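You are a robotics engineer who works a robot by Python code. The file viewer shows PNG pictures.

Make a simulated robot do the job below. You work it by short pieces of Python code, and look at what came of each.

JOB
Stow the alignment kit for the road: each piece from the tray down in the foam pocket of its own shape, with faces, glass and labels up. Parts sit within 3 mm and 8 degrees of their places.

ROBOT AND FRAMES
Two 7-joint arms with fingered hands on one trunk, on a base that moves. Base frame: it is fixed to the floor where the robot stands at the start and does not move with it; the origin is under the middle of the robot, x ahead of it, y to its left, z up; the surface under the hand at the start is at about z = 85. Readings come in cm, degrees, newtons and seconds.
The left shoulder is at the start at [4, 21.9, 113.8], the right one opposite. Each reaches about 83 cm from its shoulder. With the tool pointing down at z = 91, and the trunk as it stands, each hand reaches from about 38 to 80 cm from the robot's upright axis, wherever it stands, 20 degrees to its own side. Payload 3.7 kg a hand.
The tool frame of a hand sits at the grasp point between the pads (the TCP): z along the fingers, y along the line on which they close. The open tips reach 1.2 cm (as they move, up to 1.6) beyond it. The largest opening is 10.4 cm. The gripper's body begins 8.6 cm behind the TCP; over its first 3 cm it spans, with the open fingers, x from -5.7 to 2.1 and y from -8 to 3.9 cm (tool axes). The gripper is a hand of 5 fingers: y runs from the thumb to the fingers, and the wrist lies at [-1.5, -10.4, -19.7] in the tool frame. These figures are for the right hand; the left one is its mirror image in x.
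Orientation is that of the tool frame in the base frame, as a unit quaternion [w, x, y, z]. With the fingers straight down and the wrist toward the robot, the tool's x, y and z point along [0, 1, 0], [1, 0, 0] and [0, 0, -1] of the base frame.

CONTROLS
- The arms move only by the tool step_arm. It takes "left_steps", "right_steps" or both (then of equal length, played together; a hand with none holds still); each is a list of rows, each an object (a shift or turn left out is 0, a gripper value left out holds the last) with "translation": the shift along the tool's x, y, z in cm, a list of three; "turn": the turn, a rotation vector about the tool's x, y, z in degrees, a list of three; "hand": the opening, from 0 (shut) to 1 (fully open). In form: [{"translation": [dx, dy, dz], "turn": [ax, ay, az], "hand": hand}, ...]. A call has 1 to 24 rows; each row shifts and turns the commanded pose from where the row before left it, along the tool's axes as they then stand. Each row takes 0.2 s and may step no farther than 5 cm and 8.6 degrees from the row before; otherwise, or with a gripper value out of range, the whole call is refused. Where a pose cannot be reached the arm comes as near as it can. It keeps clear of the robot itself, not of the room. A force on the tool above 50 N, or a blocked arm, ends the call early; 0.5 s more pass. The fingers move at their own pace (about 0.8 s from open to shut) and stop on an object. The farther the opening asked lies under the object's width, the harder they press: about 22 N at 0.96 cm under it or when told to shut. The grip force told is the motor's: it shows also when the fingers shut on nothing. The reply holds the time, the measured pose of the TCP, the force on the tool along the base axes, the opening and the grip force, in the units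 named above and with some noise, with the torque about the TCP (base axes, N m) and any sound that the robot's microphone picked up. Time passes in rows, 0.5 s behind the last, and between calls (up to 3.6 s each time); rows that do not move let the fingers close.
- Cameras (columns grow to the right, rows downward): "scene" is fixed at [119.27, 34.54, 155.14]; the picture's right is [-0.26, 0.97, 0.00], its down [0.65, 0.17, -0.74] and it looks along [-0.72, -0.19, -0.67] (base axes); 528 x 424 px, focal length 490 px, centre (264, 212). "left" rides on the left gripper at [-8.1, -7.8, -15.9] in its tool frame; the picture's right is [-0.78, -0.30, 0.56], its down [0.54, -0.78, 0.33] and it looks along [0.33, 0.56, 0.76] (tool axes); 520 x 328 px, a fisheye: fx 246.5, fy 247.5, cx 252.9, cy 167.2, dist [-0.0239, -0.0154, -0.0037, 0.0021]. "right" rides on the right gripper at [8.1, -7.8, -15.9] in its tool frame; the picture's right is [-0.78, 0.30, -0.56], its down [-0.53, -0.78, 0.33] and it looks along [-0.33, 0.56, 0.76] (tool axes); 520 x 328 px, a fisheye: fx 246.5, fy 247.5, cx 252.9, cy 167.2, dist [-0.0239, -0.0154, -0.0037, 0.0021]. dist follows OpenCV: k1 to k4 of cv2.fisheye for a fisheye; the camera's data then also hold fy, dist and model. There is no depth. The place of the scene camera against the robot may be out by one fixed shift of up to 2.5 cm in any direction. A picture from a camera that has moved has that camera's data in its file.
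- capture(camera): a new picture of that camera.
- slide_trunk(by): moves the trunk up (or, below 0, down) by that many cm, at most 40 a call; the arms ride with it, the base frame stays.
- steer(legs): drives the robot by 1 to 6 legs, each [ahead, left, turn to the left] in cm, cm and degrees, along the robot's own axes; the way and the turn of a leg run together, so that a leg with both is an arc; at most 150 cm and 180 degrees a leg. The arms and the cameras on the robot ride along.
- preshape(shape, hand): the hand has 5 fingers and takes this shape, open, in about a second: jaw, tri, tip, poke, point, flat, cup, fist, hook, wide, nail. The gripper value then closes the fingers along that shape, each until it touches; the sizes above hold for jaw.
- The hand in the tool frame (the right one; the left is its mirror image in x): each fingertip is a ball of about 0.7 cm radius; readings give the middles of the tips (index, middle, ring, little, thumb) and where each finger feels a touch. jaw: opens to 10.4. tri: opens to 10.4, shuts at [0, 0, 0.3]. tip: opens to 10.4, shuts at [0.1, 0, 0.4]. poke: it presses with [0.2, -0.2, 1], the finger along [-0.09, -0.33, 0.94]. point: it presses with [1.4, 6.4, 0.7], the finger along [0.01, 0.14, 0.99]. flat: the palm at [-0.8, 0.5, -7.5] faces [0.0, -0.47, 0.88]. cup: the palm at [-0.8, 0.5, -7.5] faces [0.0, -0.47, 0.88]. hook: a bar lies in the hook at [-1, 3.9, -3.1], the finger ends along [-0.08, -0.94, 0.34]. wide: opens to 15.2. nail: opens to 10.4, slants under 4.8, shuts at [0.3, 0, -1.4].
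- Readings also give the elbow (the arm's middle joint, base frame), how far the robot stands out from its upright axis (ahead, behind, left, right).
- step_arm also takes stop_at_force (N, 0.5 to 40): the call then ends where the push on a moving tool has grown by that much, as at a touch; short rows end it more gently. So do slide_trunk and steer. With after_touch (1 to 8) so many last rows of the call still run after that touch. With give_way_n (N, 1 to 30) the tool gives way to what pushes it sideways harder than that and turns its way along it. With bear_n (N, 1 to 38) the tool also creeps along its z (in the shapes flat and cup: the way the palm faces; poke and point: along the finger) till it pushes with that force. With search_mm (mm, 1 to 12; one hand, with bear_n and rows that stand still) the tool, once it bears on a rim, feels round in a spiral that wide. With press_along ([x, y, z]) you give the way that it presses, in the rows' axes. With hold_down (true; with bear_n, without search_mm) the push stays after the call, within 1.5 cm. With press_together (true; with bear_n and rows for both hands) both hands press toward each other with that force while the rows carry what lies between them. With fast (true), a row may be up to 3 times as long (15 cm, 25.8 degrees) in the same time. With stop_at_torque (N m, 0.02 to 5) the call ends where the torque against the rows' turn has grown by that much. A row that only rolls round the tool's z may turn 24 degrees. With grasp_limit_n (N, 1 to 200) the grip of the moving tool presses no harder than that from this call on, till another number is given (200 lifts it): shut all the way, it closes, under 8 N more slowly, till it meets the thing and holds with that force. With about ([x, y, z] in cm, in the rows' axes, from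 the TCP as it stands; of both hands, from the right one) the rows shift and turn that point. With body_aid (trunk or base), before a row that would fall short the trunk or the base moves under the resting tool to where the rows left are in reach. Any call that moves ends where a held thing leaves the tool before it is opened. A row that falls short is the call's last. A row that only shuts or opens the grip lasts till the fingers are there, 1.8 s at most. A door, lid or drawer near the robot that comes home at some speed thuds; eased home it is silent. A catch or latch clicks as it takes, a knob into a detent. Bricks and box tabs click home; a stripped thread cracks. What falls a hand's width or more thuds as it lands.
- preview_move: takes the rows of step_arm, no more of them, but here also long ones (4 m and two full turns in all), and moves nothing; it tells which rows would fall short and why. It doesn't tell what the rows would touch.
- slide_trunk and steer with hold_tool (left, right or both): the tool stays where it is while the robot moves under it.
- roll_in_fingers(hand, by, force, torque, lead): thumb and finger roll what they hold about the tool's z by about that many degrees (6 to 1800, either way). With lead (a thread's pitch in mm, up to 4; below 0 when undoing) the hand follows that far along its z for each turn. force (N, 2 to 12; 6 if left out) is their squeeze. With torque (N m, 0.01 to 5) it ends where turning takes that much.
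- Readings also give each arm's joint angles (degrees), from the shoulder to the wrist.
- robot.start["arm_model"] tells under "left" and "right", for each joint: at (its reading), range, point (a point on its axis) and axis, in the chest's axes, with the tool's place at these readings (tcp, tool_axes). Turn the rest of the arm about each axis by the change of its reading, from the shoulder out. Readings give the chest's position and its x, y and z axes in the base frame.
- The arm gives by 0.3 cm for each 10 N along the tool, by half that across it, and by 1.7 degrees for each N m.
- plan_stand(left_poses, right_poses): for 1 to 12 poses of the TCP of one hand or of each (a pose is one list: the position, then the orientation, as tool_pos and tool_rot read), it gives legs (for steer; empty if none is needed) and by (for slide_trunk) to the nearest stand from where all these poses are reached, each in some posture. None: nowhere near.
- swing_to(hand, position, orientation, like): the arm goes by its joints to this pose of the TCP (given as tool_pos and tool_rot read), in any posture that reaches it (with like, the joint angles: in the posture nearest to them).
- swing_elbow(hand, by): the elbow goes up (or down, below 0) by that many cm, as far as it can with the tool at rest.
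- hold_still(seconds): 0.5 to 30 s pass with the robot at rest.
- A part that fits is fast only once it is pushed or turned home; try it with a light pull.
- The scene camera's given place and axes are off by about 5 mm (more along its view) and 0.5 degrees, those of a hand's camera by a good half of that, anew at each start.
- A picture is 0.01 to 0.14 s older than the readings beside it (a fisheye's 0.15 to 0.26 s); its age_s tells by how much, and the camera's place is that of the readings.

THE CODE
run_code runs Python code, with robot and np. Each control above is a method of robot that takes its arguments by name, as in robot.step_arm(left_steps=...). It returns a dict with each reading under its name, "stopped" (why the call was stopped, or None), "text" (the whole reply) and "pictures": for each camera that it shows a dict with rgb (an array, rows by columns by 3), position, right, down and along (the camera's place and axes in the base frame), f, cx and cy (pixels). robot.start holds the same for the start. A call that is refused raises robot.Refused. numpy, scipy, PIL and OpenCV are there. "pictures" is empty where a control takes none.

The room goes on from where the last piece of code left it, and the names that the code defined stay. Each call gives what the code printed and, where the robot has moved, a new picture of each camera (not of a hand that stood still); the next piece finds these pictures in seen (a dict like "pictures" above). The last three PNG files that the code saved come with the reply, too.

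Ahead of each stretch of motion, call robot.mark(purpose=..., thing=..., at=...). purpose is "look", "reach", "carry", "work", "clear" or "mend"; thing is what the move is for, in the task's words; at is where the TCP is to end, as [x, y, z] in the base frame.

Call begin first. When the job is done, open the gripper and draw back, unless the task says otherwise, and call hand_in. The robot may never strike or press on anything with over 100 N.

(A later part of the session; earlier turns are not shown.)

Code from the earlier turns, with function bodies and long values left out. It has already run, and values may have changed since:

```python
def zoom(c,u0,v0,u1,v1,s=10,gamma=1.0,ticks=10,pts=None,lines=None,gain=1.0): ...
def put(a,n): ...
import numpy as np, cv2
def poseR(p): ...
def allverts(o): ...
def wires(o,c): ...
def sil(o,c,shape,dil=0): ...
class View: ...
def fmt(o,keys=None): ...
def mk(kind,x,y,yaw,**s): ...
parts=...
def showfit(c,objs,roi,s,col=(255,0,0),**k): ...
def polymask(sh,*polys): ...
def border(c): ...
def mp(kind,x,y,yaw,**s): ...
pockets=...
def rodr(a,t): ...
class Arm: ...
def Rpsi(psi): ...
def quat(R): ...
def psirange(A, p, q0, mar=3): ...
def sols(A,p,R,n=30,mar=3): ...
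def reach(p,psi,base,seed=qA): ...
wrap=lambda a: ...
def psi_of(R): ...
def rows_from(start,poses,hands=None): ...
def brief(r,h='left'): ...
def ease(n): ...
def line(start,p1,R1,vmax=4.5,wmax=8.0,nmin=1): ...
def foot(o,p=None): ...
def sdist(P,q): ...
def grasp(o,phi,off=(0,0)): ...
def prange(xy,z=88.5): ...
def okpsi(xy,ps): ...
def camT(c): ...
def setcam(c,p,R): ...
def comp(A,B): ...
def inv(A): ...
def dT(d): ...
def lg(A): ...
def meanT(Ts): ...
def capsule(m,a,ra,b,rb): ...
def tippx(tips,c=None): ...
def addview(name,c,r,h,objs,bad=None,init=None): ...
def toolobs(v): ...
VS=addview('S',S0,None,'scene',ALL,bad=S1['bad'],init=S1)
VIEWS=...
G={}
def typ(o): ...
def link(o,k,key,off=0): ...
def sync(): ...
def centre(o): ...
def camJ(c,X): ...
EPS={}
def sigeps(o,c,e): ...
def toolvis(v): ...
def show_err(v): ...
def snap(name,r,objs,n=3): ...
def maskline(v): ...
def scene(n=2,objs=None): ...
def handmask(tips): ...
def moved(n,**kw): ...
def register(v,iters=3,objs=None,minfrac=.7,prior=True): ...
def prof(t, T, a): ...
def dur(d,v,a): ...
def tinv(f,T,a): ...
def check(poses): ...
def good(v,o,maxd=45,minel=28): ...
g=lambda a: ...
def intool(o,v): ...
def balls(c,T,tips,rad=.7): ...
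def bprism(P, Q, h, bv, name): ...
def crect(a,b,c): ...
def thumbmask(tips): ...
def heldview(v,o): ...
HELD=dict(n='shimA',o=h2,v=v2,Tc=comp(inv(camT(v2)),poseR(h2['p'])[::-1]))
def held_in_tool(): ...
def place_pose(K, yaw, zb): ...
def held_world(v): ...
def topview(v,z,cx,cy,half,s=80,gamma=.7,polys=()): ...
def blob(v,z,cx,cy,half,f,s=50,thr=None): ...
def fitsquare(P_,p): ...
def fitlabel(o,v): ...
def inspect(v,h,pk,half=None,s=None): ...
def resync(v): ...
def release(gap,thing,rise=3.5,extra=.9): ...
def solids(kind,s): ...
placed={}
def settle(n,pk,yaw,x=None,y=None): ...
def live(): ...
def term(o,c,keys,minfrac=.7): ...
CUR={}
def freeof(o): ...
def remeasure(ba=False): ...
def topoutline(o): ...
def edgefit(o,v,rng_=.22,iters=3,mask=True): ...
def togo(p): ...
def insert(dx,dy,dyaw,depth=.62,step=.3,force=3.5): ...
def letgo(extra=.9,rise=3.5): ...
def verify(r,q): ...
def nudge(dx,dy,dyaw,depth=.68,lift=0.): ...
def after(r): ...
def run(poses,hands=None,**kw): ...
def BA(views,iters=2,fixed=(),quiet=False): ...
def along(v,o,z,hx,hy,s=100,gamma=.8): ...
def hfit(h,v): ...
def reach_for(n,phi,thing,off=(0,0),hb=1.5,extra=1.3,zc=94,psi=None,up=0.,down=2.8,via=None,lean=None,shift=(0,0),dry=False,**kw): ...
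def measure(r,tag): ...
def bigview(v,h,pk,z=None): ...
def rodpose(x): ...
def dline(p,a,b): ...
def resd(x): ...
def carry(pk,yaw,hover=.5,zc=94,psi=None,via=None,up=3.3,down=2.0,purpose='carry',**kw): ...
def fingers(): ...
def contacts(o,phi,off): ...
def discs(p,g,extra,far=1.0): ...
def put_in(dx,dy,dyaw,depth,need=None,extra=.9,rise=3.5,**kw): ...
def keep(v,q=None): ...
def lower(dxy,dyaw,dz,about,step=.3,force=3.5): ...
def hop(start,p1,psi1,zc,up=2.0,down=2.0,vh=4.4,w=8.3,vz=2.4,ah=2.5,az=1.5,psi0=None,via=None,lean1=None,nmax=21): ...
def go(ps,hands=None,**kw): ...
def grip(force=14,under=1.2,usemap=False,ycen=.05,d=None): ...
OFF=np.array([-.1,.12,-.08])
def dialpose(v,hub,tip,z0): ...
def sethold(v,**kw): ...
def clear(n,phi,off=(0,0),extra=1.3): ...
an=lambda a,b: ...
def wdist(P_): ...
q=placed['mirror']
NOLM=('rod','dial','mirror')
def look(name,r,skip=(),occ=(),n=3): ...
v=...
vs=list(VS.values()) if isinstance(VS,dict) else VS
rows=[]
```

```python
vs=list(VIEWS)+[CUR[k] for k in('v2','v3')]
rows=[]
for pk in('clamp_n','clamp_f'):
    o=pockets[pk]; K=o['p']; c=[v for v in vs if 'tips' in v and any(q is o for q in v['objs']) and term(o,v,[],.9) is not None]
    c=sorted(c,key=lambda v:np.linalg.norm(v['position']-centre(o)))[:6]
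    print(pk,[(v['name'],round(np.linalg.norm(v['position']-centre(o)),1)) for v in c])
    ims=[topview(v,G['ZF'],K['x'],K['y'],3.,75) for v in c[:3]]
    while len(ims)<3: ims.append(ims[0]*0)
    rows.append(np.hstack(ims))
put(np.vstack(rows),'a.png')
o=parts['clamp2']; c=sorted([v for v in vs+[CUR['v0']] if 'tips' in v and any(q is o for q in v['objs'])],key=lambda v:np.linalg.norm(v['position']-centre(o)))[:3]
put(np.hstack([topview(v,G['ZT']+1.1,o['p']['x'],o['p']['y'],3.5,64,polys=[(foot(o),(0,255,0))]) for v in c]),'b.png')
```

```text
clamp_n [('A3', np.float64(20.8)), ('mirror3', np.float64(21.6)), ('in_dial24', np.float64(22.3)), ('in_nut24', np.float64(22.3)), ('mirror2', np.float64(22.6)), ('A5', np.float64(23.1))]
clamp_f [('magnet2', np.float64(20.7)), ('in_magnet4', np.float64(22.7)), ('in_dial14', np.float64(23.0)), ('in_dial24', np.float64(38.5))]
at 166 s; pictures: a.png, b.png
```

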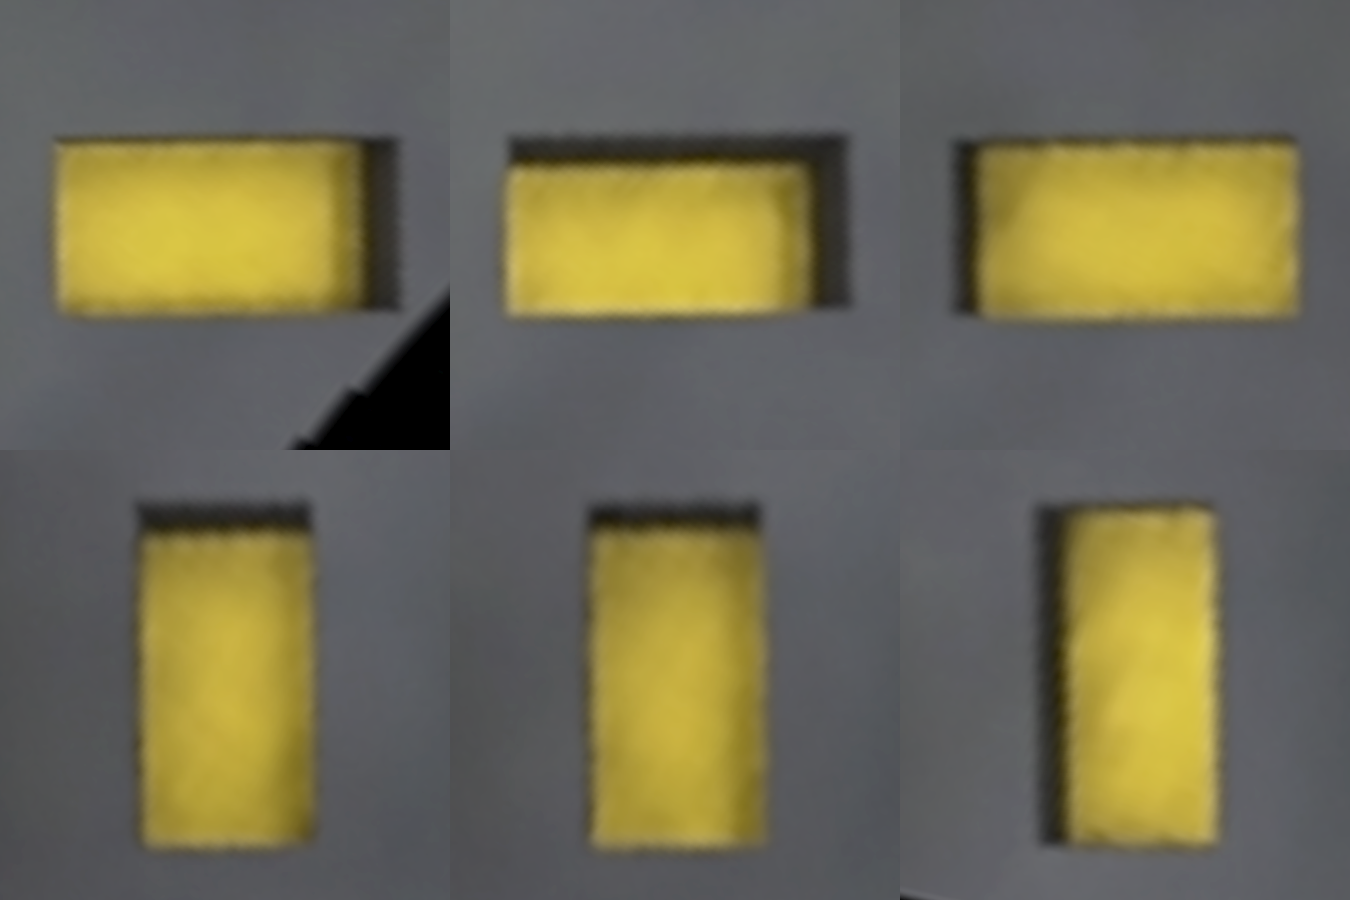

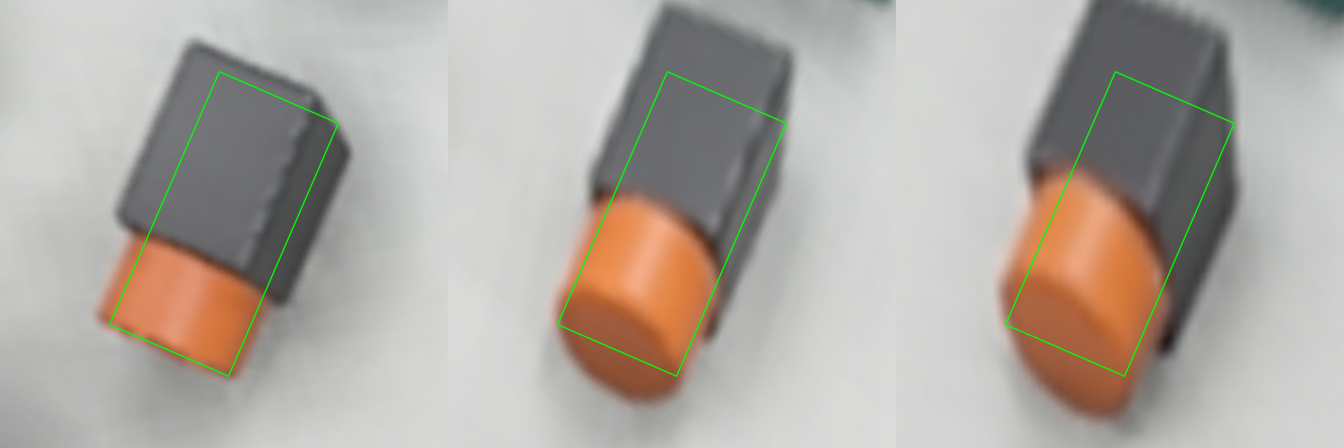

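```python
OFF[:]=(0.03,-.08,0)
r=reach_for('clamp2',270,'clamp',off=(-.7,0),hb=1.55,extra=1.3)
```

```text
clamp2 w 2.00 psi 66.5 [72.99  9.63 87.41] clear [(1.9, 'rodL1'), (3.4, 'shimB')] rows 17
t=170.6  pos [72.96  9.53 87.64] psi 66.5 err [ 0.   -0.18  0.23] F [-0.18, 0.14, 0.34] M [-0.01, -0.01, 0.03] gap 3.41 grip 0.0 q [97, 6, -112, 76, 76, -97, 136]
reg clamp20 2 eps rms 0.06 last 0.026 pres [-0.6 -0.2  0.6 -0.   0.1 -0.2]
vis-cmd [ 0.1  -0.3   0.13] [-0.08  0.05 -0.05]  read-vis [-0.04  0.03  0.06] [-0.   -0.01 -0.06]
map x=72.34 y=9.91 yaw=156.53 | seen x=72.36 y=9.88 yaw=158.47 (array([0.83, 0.16, 2.04]), array([ 0.83,  0.15, -0.19]), np.float64(92.0))
at 171 s; pictures: scene, left, a.png
```

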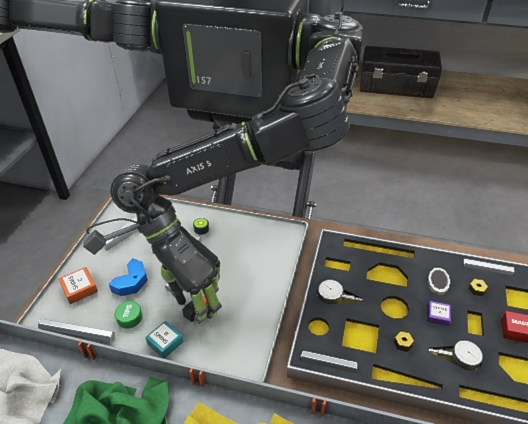

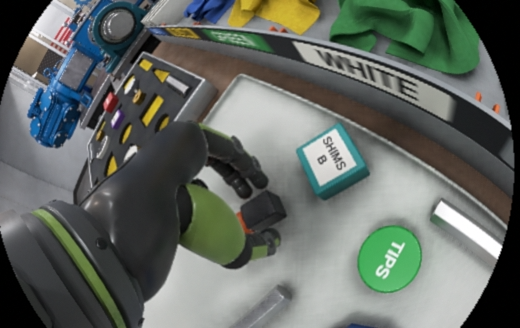

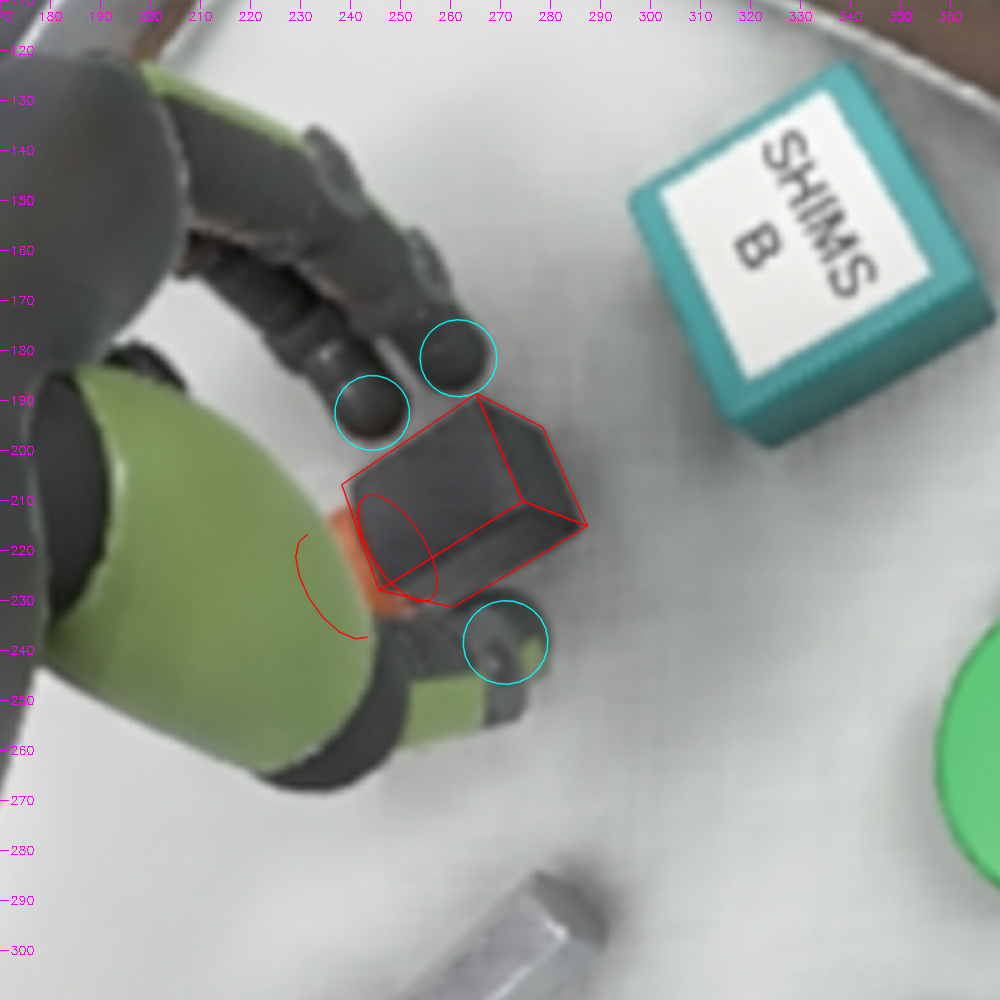

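```python
ok=grip(force=14,d=(-.05,.15,-.03)); print(ok)
```

```text
t=172.3  pos [72.77  9.59 87.47] psi 66.5 err [-0.14 -0.27  0.09] F [0.16, 0.04, 0.16] M [-0.02, -0.01, -0.02] gap 1.72 grip 14.6 q [97, 7, -112, 76, 76, -97, 136]
    tips [[-0.88, 1.43, 0.35], [0.97, 1.51, 0.39], [-0.03, -1.6, 0.27]] touch [[-0.88, 1.03, 0.38], [0.9, 0.97, 0.47], None, None, [0.07, -1.17, 0.29]]
reg clamp21 2 eps rms 0.09 last 0.038 pres [-1.4  0.6 -0.1  0.  -0.   1. ]
gripped x=72.34 y=9.90 yaw=154.22 (array([0.65, 0.04, 2.03]), array([ 0.65,  0.04, -0.2 ]), np.float64(87.9))
   edges say {'x': -0.02, 'y': -0.05, 'yaw': 1.38} n 67 med 0.019 grow -0.01
True
at 172 s; pictures: scene, left, b.png
```

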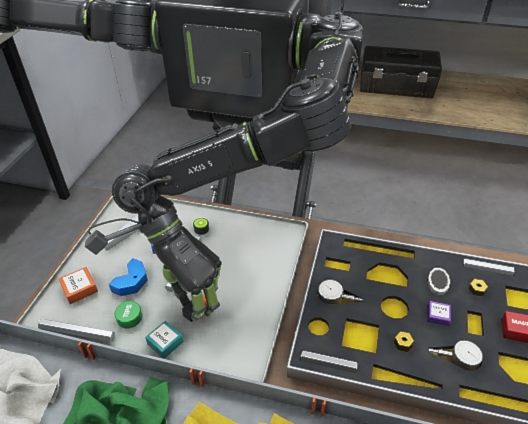

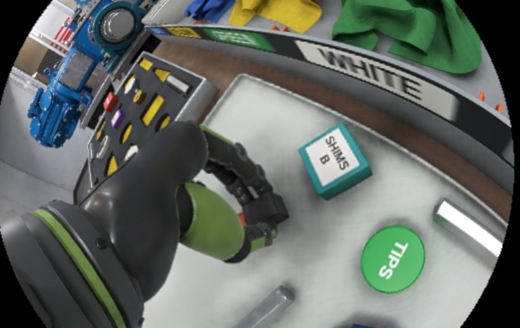

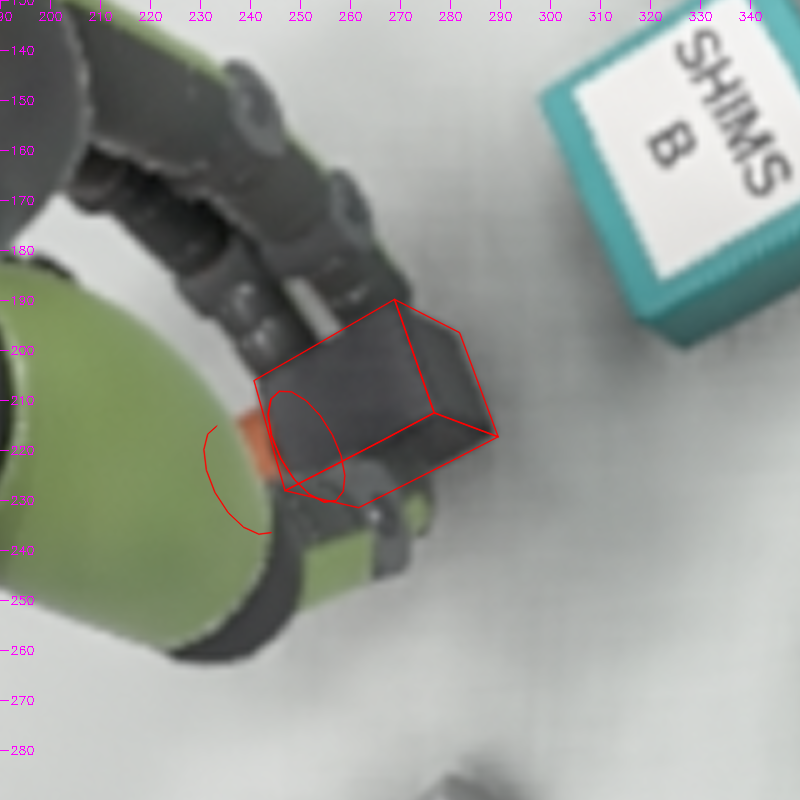

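```python
v=CUR['v1']; h=HELD['o']
h2=dict(h); h2['p']=dict(h['p'],yaw=156.3,x=72.32,y=9.88)
A=zoom(v,230,180,300,240,10,gamma=.55,lines=wires(h,v)); B=zoom(v,230,180,300,240,10,gamma=.55,lines=wires(h2,v)); C=zoom(v,230,180,300,240,10,gamma=.55)
put(np.hstack([A,B]),'a.png'); put(zoom(v,230,180,300,240,14,gamma=.8,gain=2.2),'b.png')
```

```text
at 172 s; pictures: a.png, b.png
```

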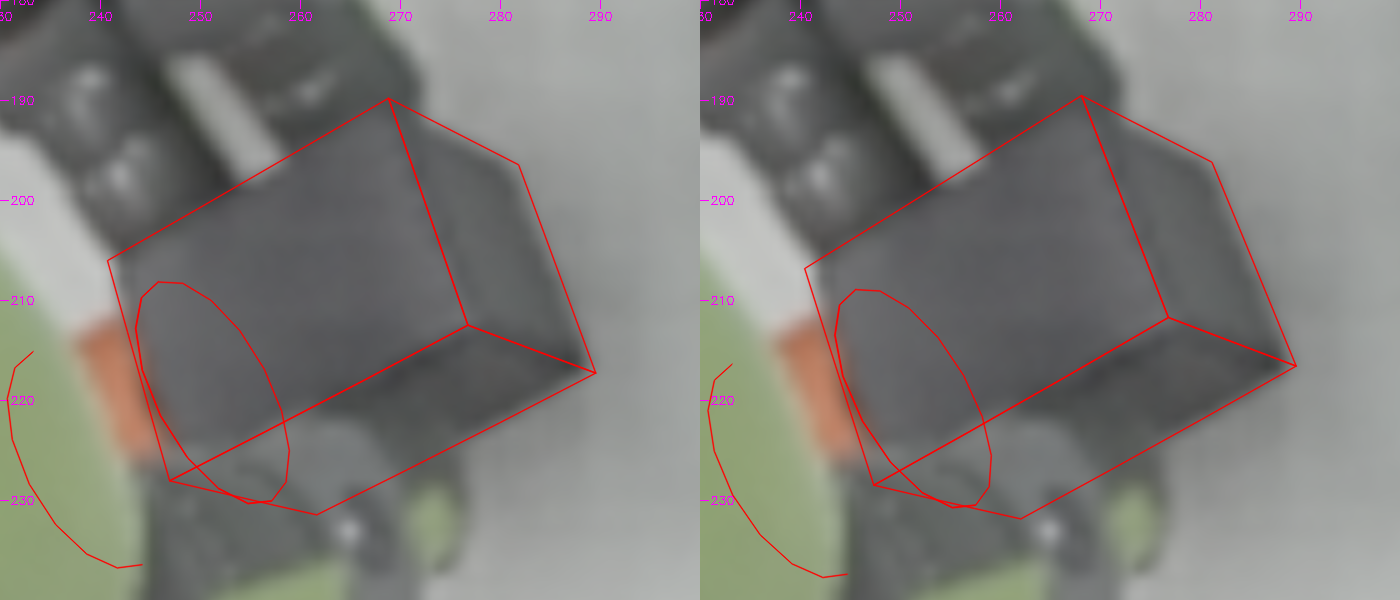

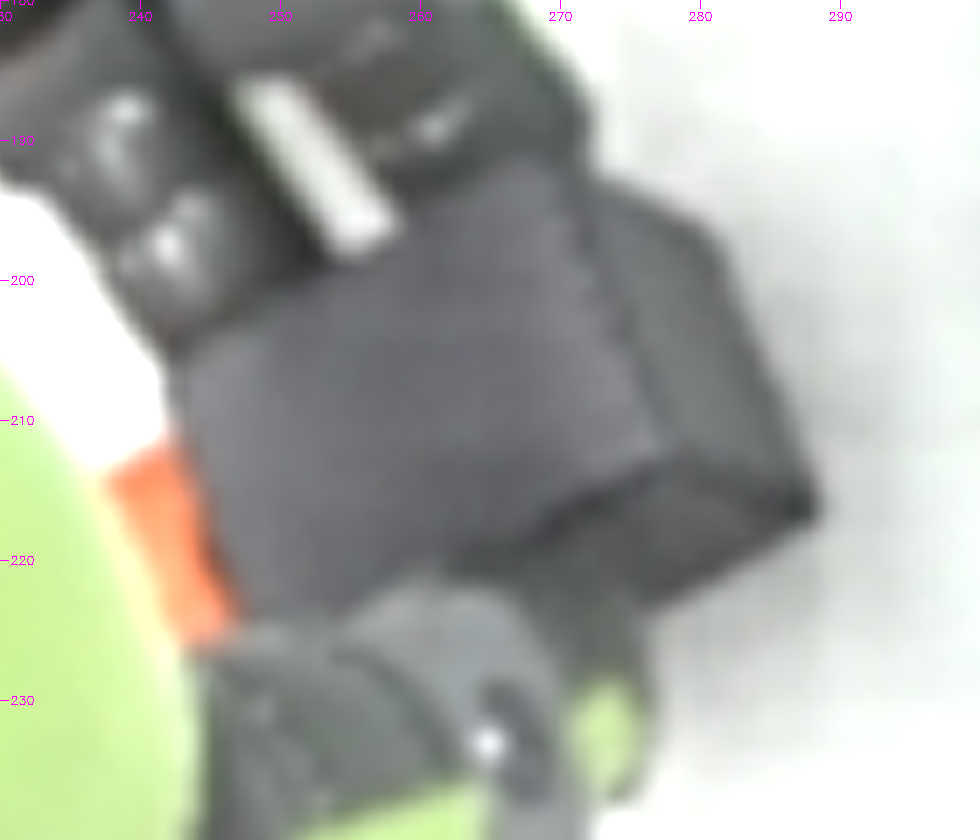

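```python
sethold(v,x=72.34,y=9.88,yaw=155.7)
OFF[:]=(0.0,-.08,0)
r=carry('clamp_f',180.43,hover=.5,down=2.4)
v=CUR['v2']; put(zoom(v,220,170,310,250,11,gamma=.7,gain=1.5,lines=wires(CUR['h2'],v)+wires(pockets['clamp_f'],v)),'b.png')
```

```text
held x=72.34 y=9.88 yaw=155.70 (array([0.64, 0.02, 2.03]), array([ 0.64,  0.02, -0.2 ]), np.float64(89.3))
carry to [65.01 55.57 90.42] psi 91.1 rows 20
t=176.8  pos [64.98 55.43 90.51] psi 91.3 err [-0.03 -0.22  0.09] F [-0.01, 0.17, -0.87] M [-0.01, 0.0, 0.01] gap 1.81 grip 13.5 q [109, 67, -122, 90, 63, -90, 115]
    tips [[-0.88, 1.51, 0.33], [0.97, 1.51, 0.39], [-0.09, -1.76, 0.24]] touch [[-0.79, 1.04, 0.38], [0.92, 1.05, 0.34], None, None, [-0.13, -1.21, 0.25]]
reg clamp22 5 eps rms 0.09 last 0.008 pres [-1.2  1.2  1.1 -0.   0.5  1.1]
vis-cmd [ 0.08 -0.22 -0.03] [-0.31 -0.23  0.14]  read-vis [-0.09 -0.1   0.09] [ 0.   -0.06  0.11]
to go: as gripped dx -0.09 dy 0.15 dyaw -0.1 | fit dx -0.17 dy 0.10 dyaw 4.7 | edges dx -0.14 dy 0.26 dyaw -1.5 n 70 med 0.022 grow 0.00 | above foam 0.47
at 177 s; pictures: scene, left, c.png, a.png, b.png
```

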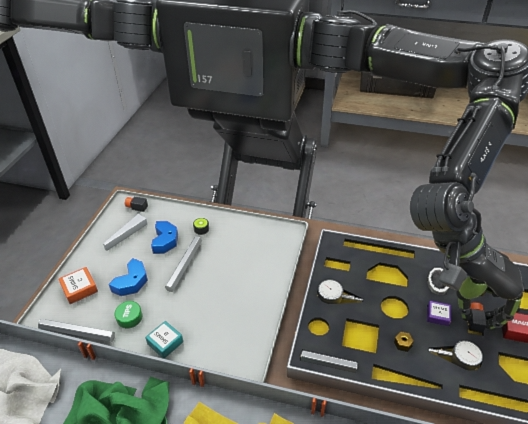

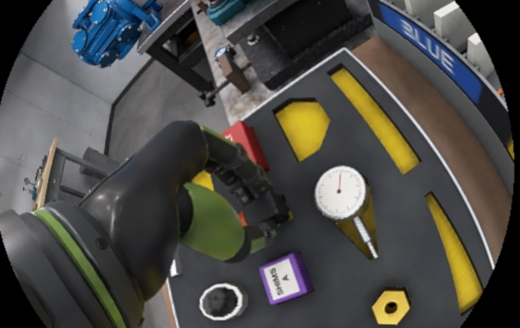

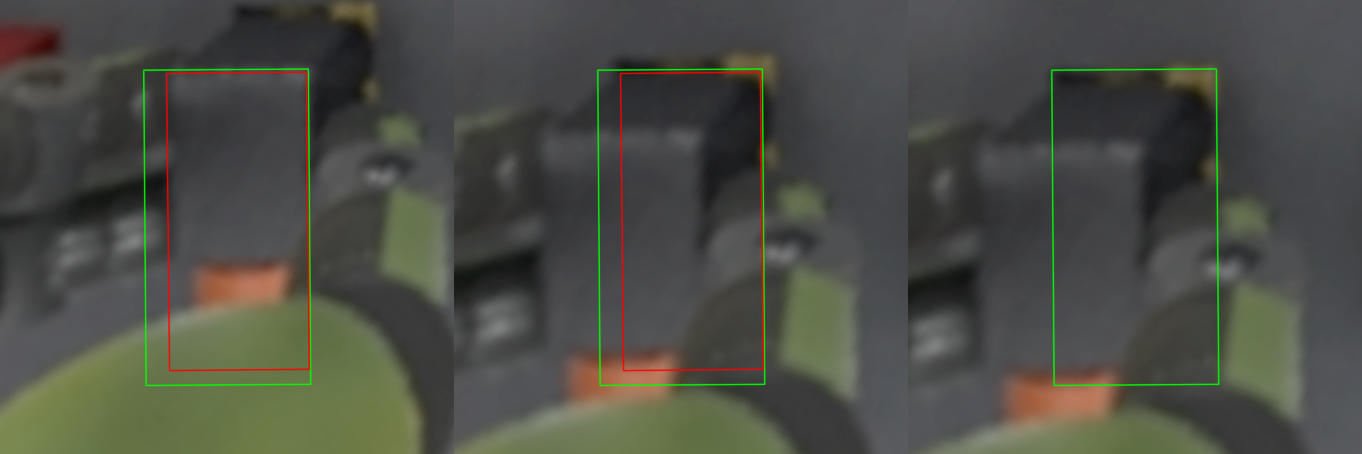

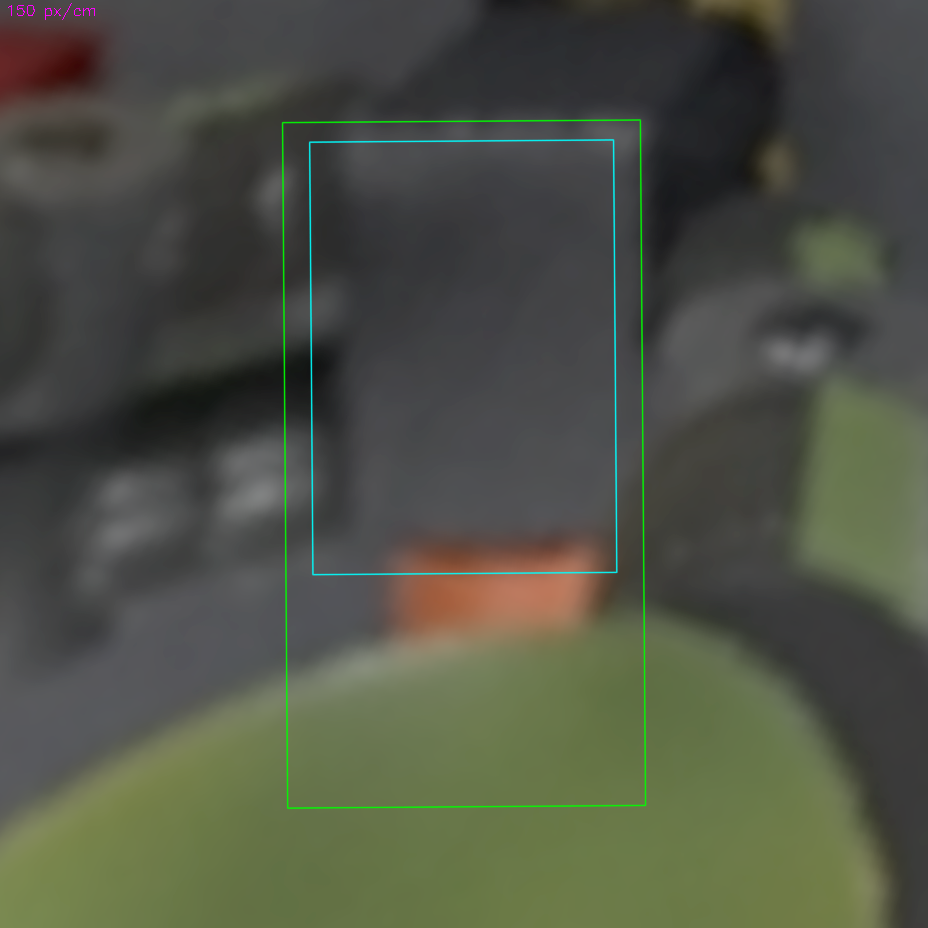

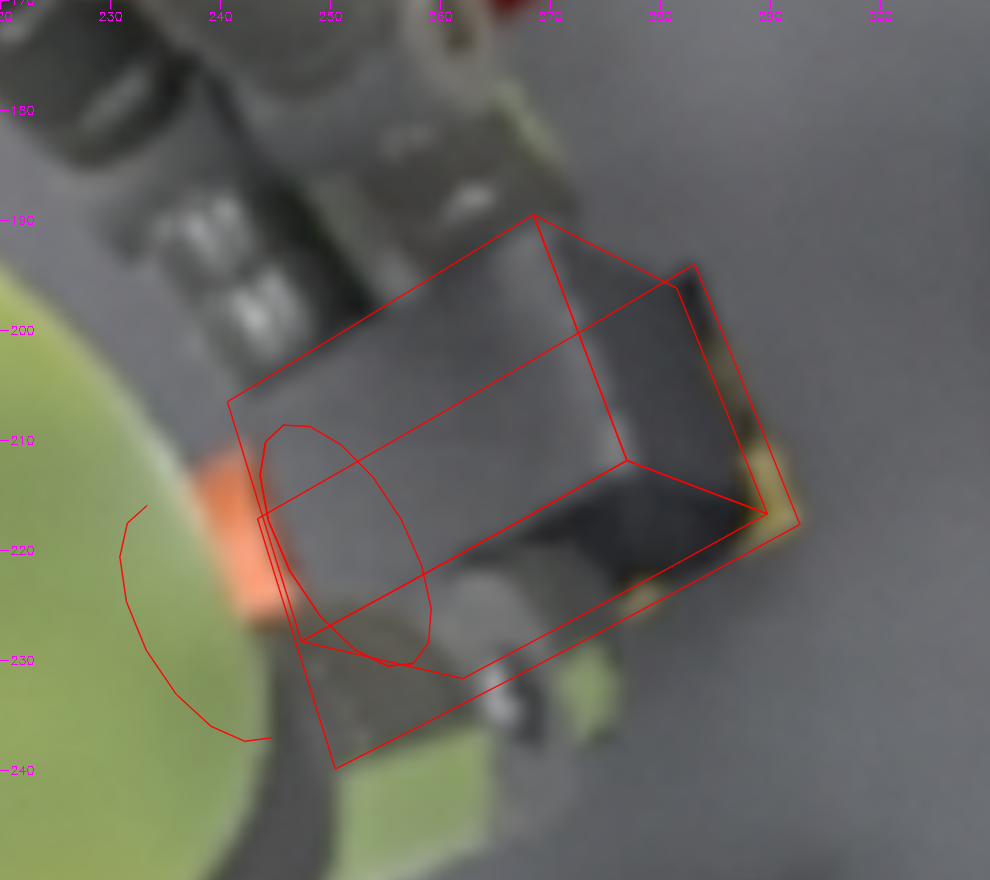

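```python
r=put_in(-.10,.18,0,.62,extra=.6)
```

```text
t=178.3  pos [64.81 55.74 89.31] psi 91.1 err [-0.1  -0.09 -0.02] F [0.58, -1.29, -0.85] M [-0.01, 0.0, -0.01] gap 1.69 grip 13.7 q [107, 68, -121, 89, 62, -89, 115]
    tips [[-0.9, 1.48, 0.43], [0.97, 1.51, 0.39], [0.07, -1.65, 0.26]] touch [[-0.94, 0.99, 0.4], [0.95, 1.03, 0.4], None, None, [-0.02, -1.12, 0.23]]
reg clamp23 5 eps rms 0.09 last 0.012 pres [-0.5  0.6  1.1  0.1  0.7  0.7]
vis-cmd [ 0.03 -0.1  -0.1 ] [-0.32 -0.25  0.06]  read-vis [-0.04 -0.05  0.09] [ 0.   -0.07  0.06]
depth in pocket 0.69 | edges: dx 0.04 dy -0.06 dyaw -1.9 n 66 med 0.023 grow 0.00
t=180.6  pos [64.73 55.74 92.82] psi 91.3 err [-0.18 -0.09 -0.01] F [-0.2, -0.4, -0.5] M [0.02, -0.03, -0.03] gap 2.66 grip 0.0 q [111, 69, -119, 90, 63, -94, 112]
reg in_clamp24 5 eps rms 0.12 last 0.006 pres [-0.5  0.6  1.1 -0.3  0.5  0.3]
after release: dx -0.05 dy 0.14 dyaw -3.7 n 68 med 0.013 grow -0.02
at 181 s; pictures: scene, left, c.png, b.png
```

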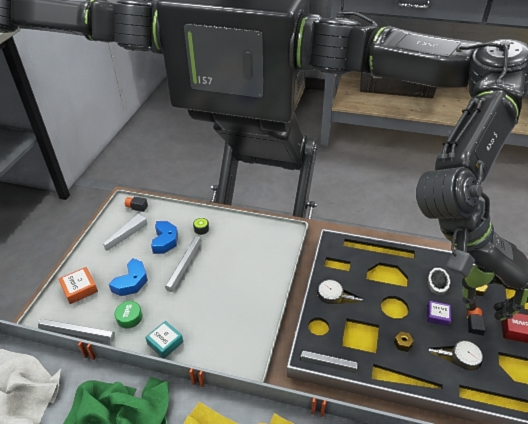

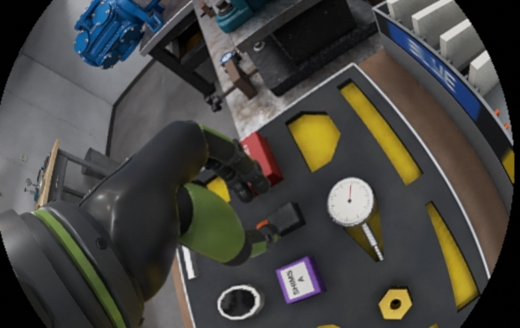

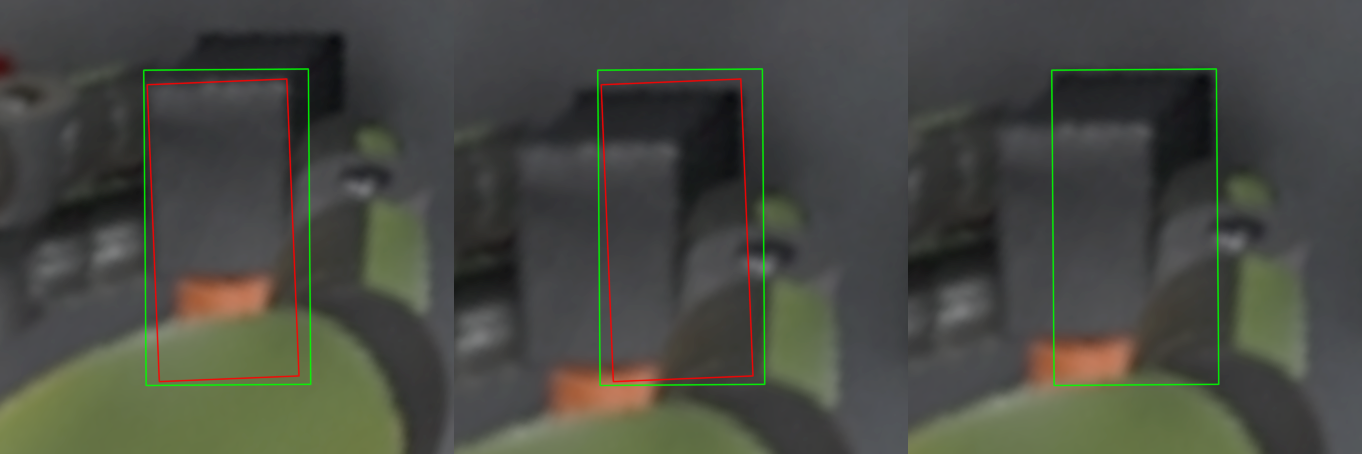

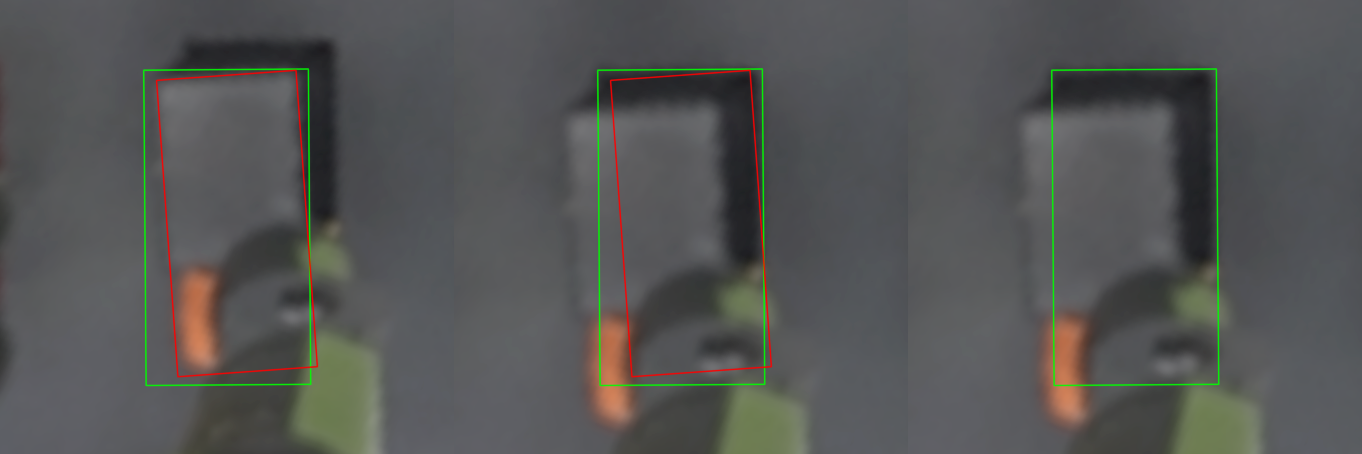

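```python
q=placed['clamp2']; G['in_clamp2.yaw']=183.3; sync(); VIEWS.append(CUR['v4'])
NOLM=('rod','dial','mirror','clamp')
OFF[:]=(0.05,-.2,0.05)
r=reach_for('shimB',90,'SHIMS B box',hb=1.55,extra=1.3)
```

```text
shimB w 4.20 psi 64.0 [79.62  7.31 87.41] clear [(1.2, 'tips'), (4.2, 'rodL2')] rows 18
t=184.3  pos [79.57  7.29 87.46] psi 64.3 err [-0.   -0.22  0.1 ] F [0.11, -0.13, -0.17] M [-0.01, -0.04, -0.03] gap 5.42 grip 0.1 q [88, -2, -101, 50, 62, -97, 118]
reg shimB0 1 eps rms 0.03 last 0.012 pres [-1.3  0.8  0.6 -0.1 -0.  -0.3]
vis-cmd [ 0.19 -0.27  0.1 ] [-0.36 -0.22  0.34]  read-vis [-0.13 -0.02  0.05] [-0.01  0.01 -0.03]
map x=79.62 y=7.31 yaw=-25.95 | seen x=79.61 y=7.33 yaw=-25.83 (array([0.19, 0.02, 1.96]), array([ 0.17,  0.01, -0.24]), np.float64(-90.2))
at 184 s; pictures: scene, left, a.png
```

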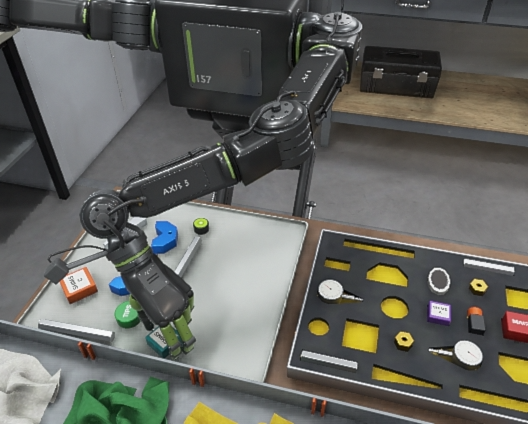

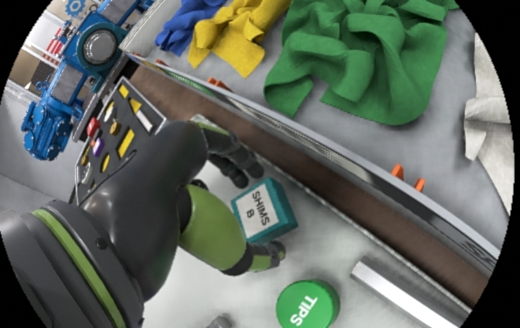

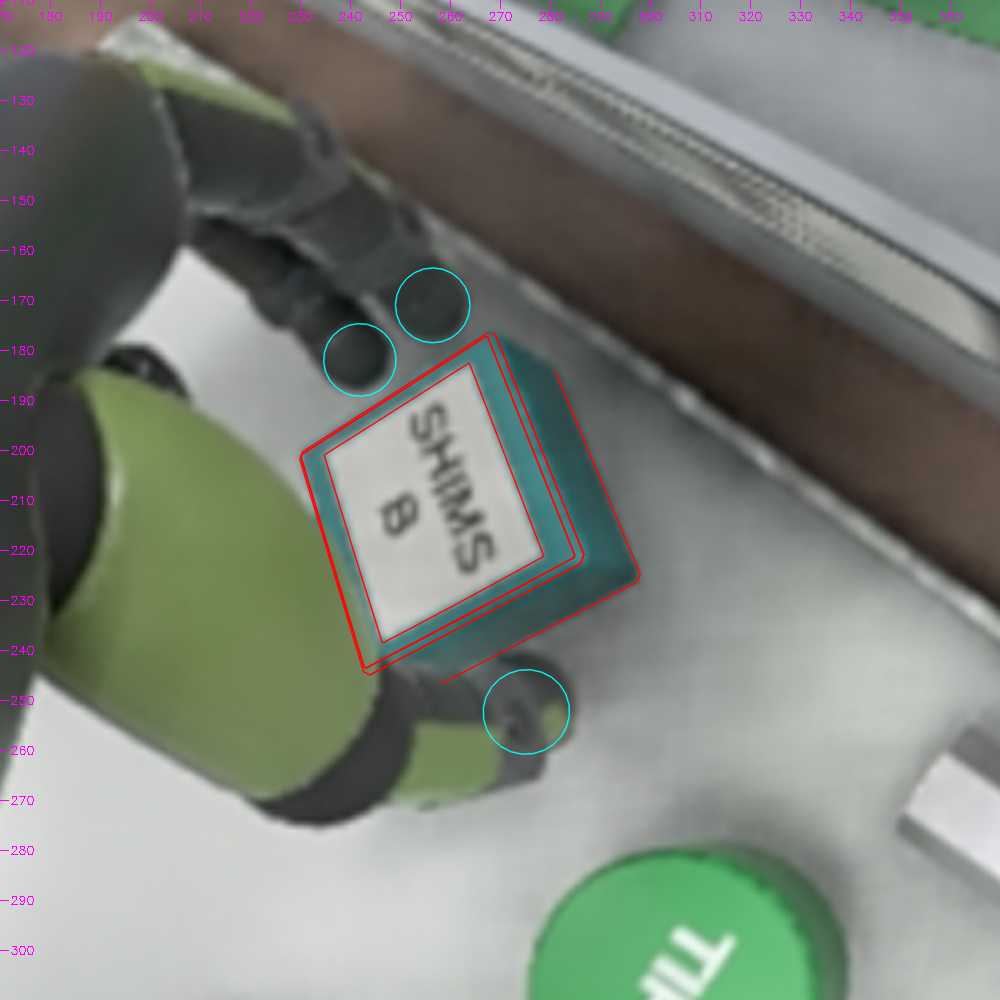

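```python
ok=grip(force=14); print(ok)
if ok:
    OFF[:]=(0.03,-.15,-0.03)
    r=carry('shimB',0.43,hover=.5,down=2.4)
```

```text
t=185.6  pos [79.6   7.31 87.43] psi 64.3 err [ 0.03 -0.2   0.07] F [0.33, 0.06, 0.19] M [0.0, -0.04, 0.01] gap 3.87 grip 13.8 q [88, -2, -101, 50, 62, -97, 118]
    tips [[-0.83, 2.65, 0.43], [0.89, 2.72, 0.48], [-0.04, -2.63, 0.3]] touch [[-1.01, 2.17, 0.4], [0.9, 2.17, 0.42], None, None, [-0.06, -2.13, 0.32]]
reg shimB1 1 eps rms 0.03 last 0.004 pres [-1.   1.   0.5 -0.1 -0.  -0.2]
gripped x=79.67 y=7.50 yaw=-26.17 (array([0.19, 0.16, 1.94]), array([ 0.18,  0.15, -0.25]), np.float64(-90.6))
   edges say {'x': 0.02, 'y': -0.01, 'yaw': -0.01} n 117 med 0.007 grow -0.03
True
carry to [57.34 62.99 90.33] psi 91.0 rows 23
t=191.0  pos [57.1  63.14 90.47] psi 90.9 err [-0.21 -0.    0.11] F [0.18, -0.09, -1.27] M [-0.03, 0.01, -0.02] gap 3.83 grip 14.0 q [102, 86, -109, 96, 54, -90, 103]
    tips [[-0.83, 2.65, 0.43], [0.89, 2.72, 0.48], [-0.04, -2.63, 0.3]] touch [[-0.86, 2.28, 0.42], [0.85, 2.28, 0.35], None, None, [0.07, -2.09, 0.3]]
reg shimB2 4 eps rms 0.49 last 0.007 pres [-0.4  1.  -0.6  0.   0.   1.9]
vis-cmd [-0.04  0.01  0.09] [-0.12  0.02 -0.3 ]  read-vis [-0.03 -0.09 -0.05] [ 0.   -0.01  0.2 ]
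to go: as gripped dx 0.07 dy -0.16 dyaw 0.3 | fit dx 0.03 dy -0.15 dyaw 0.1 | edges dx 0.02 dy -0.15 dyaw 0.3 n 118 med 0.007 grow -0.03 | above foam 0.62
at 191 s; pictures: scene, left, b.png, c.png, a.png
```

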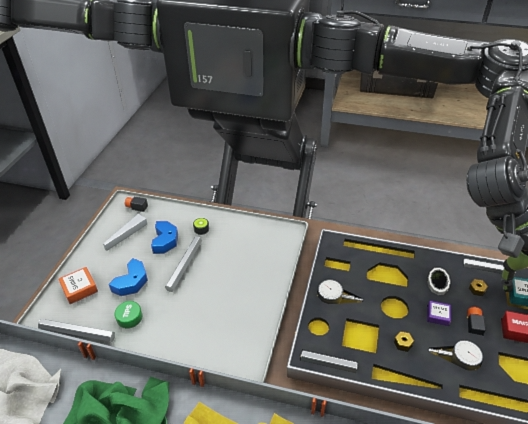

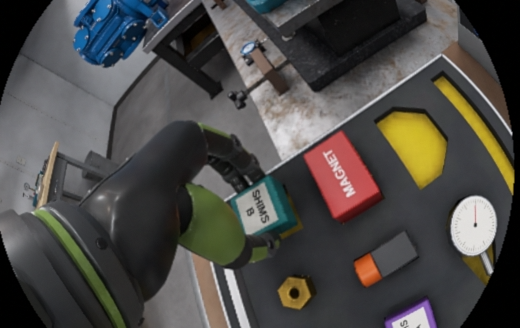

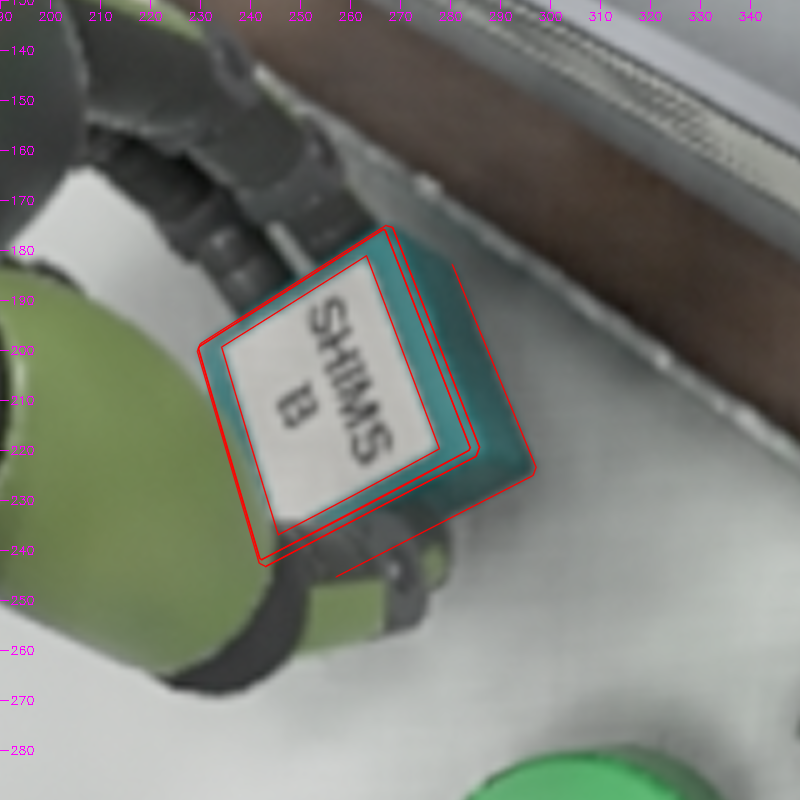

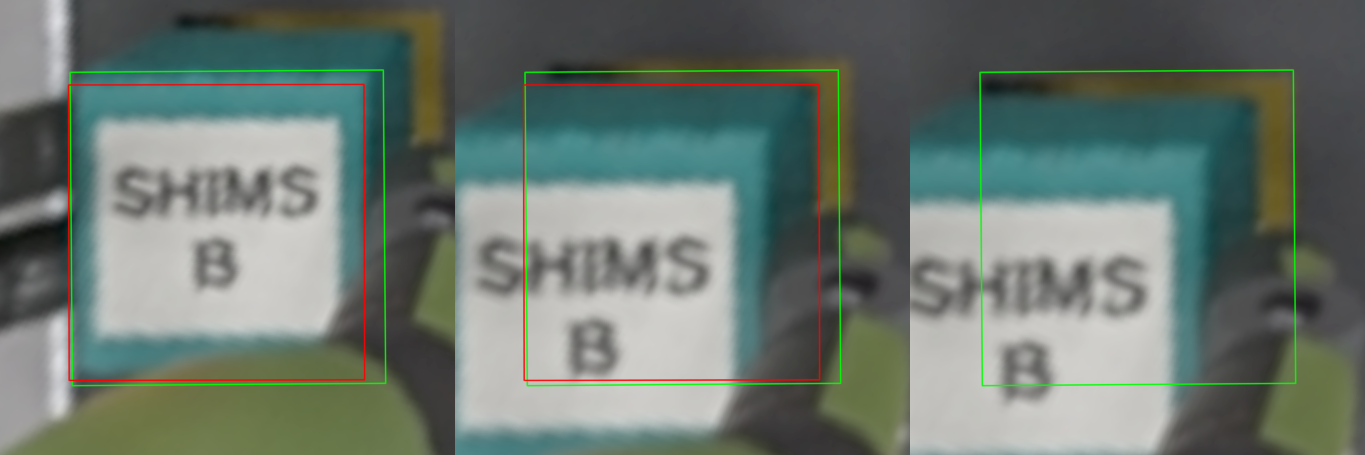

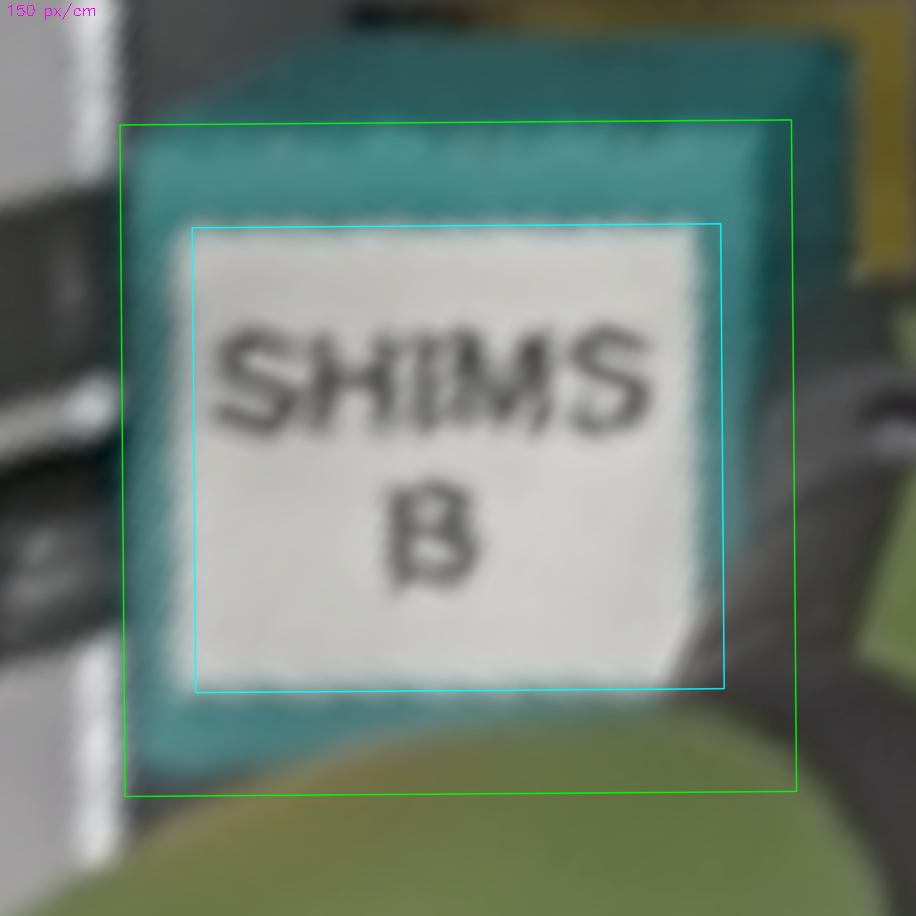

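```python
v=CUR['v2']
for n in v['used']: print(n,np.round(EPS[(n,v['name'])],2))
L=[]
for o in v['objs']+[pockets['shimB']]: L+=wires(o,v)
put(zoom(v,240,60,520,328,4,gamma=.8,lines=L),'a.png')
put(zoom(v,265,165,315,250,12,gamma=.7,lines=wires(pockets['shimB'],v)),'b.png')
```

```text
pk_rodL_f [-0.1  -0.14]
pk_V_f [0.07 0.61]
in_magnet [-0.67 -0.91]
in_nut1 [0.29 0.32]
at 191 s; pictures: a.png, b.png
```

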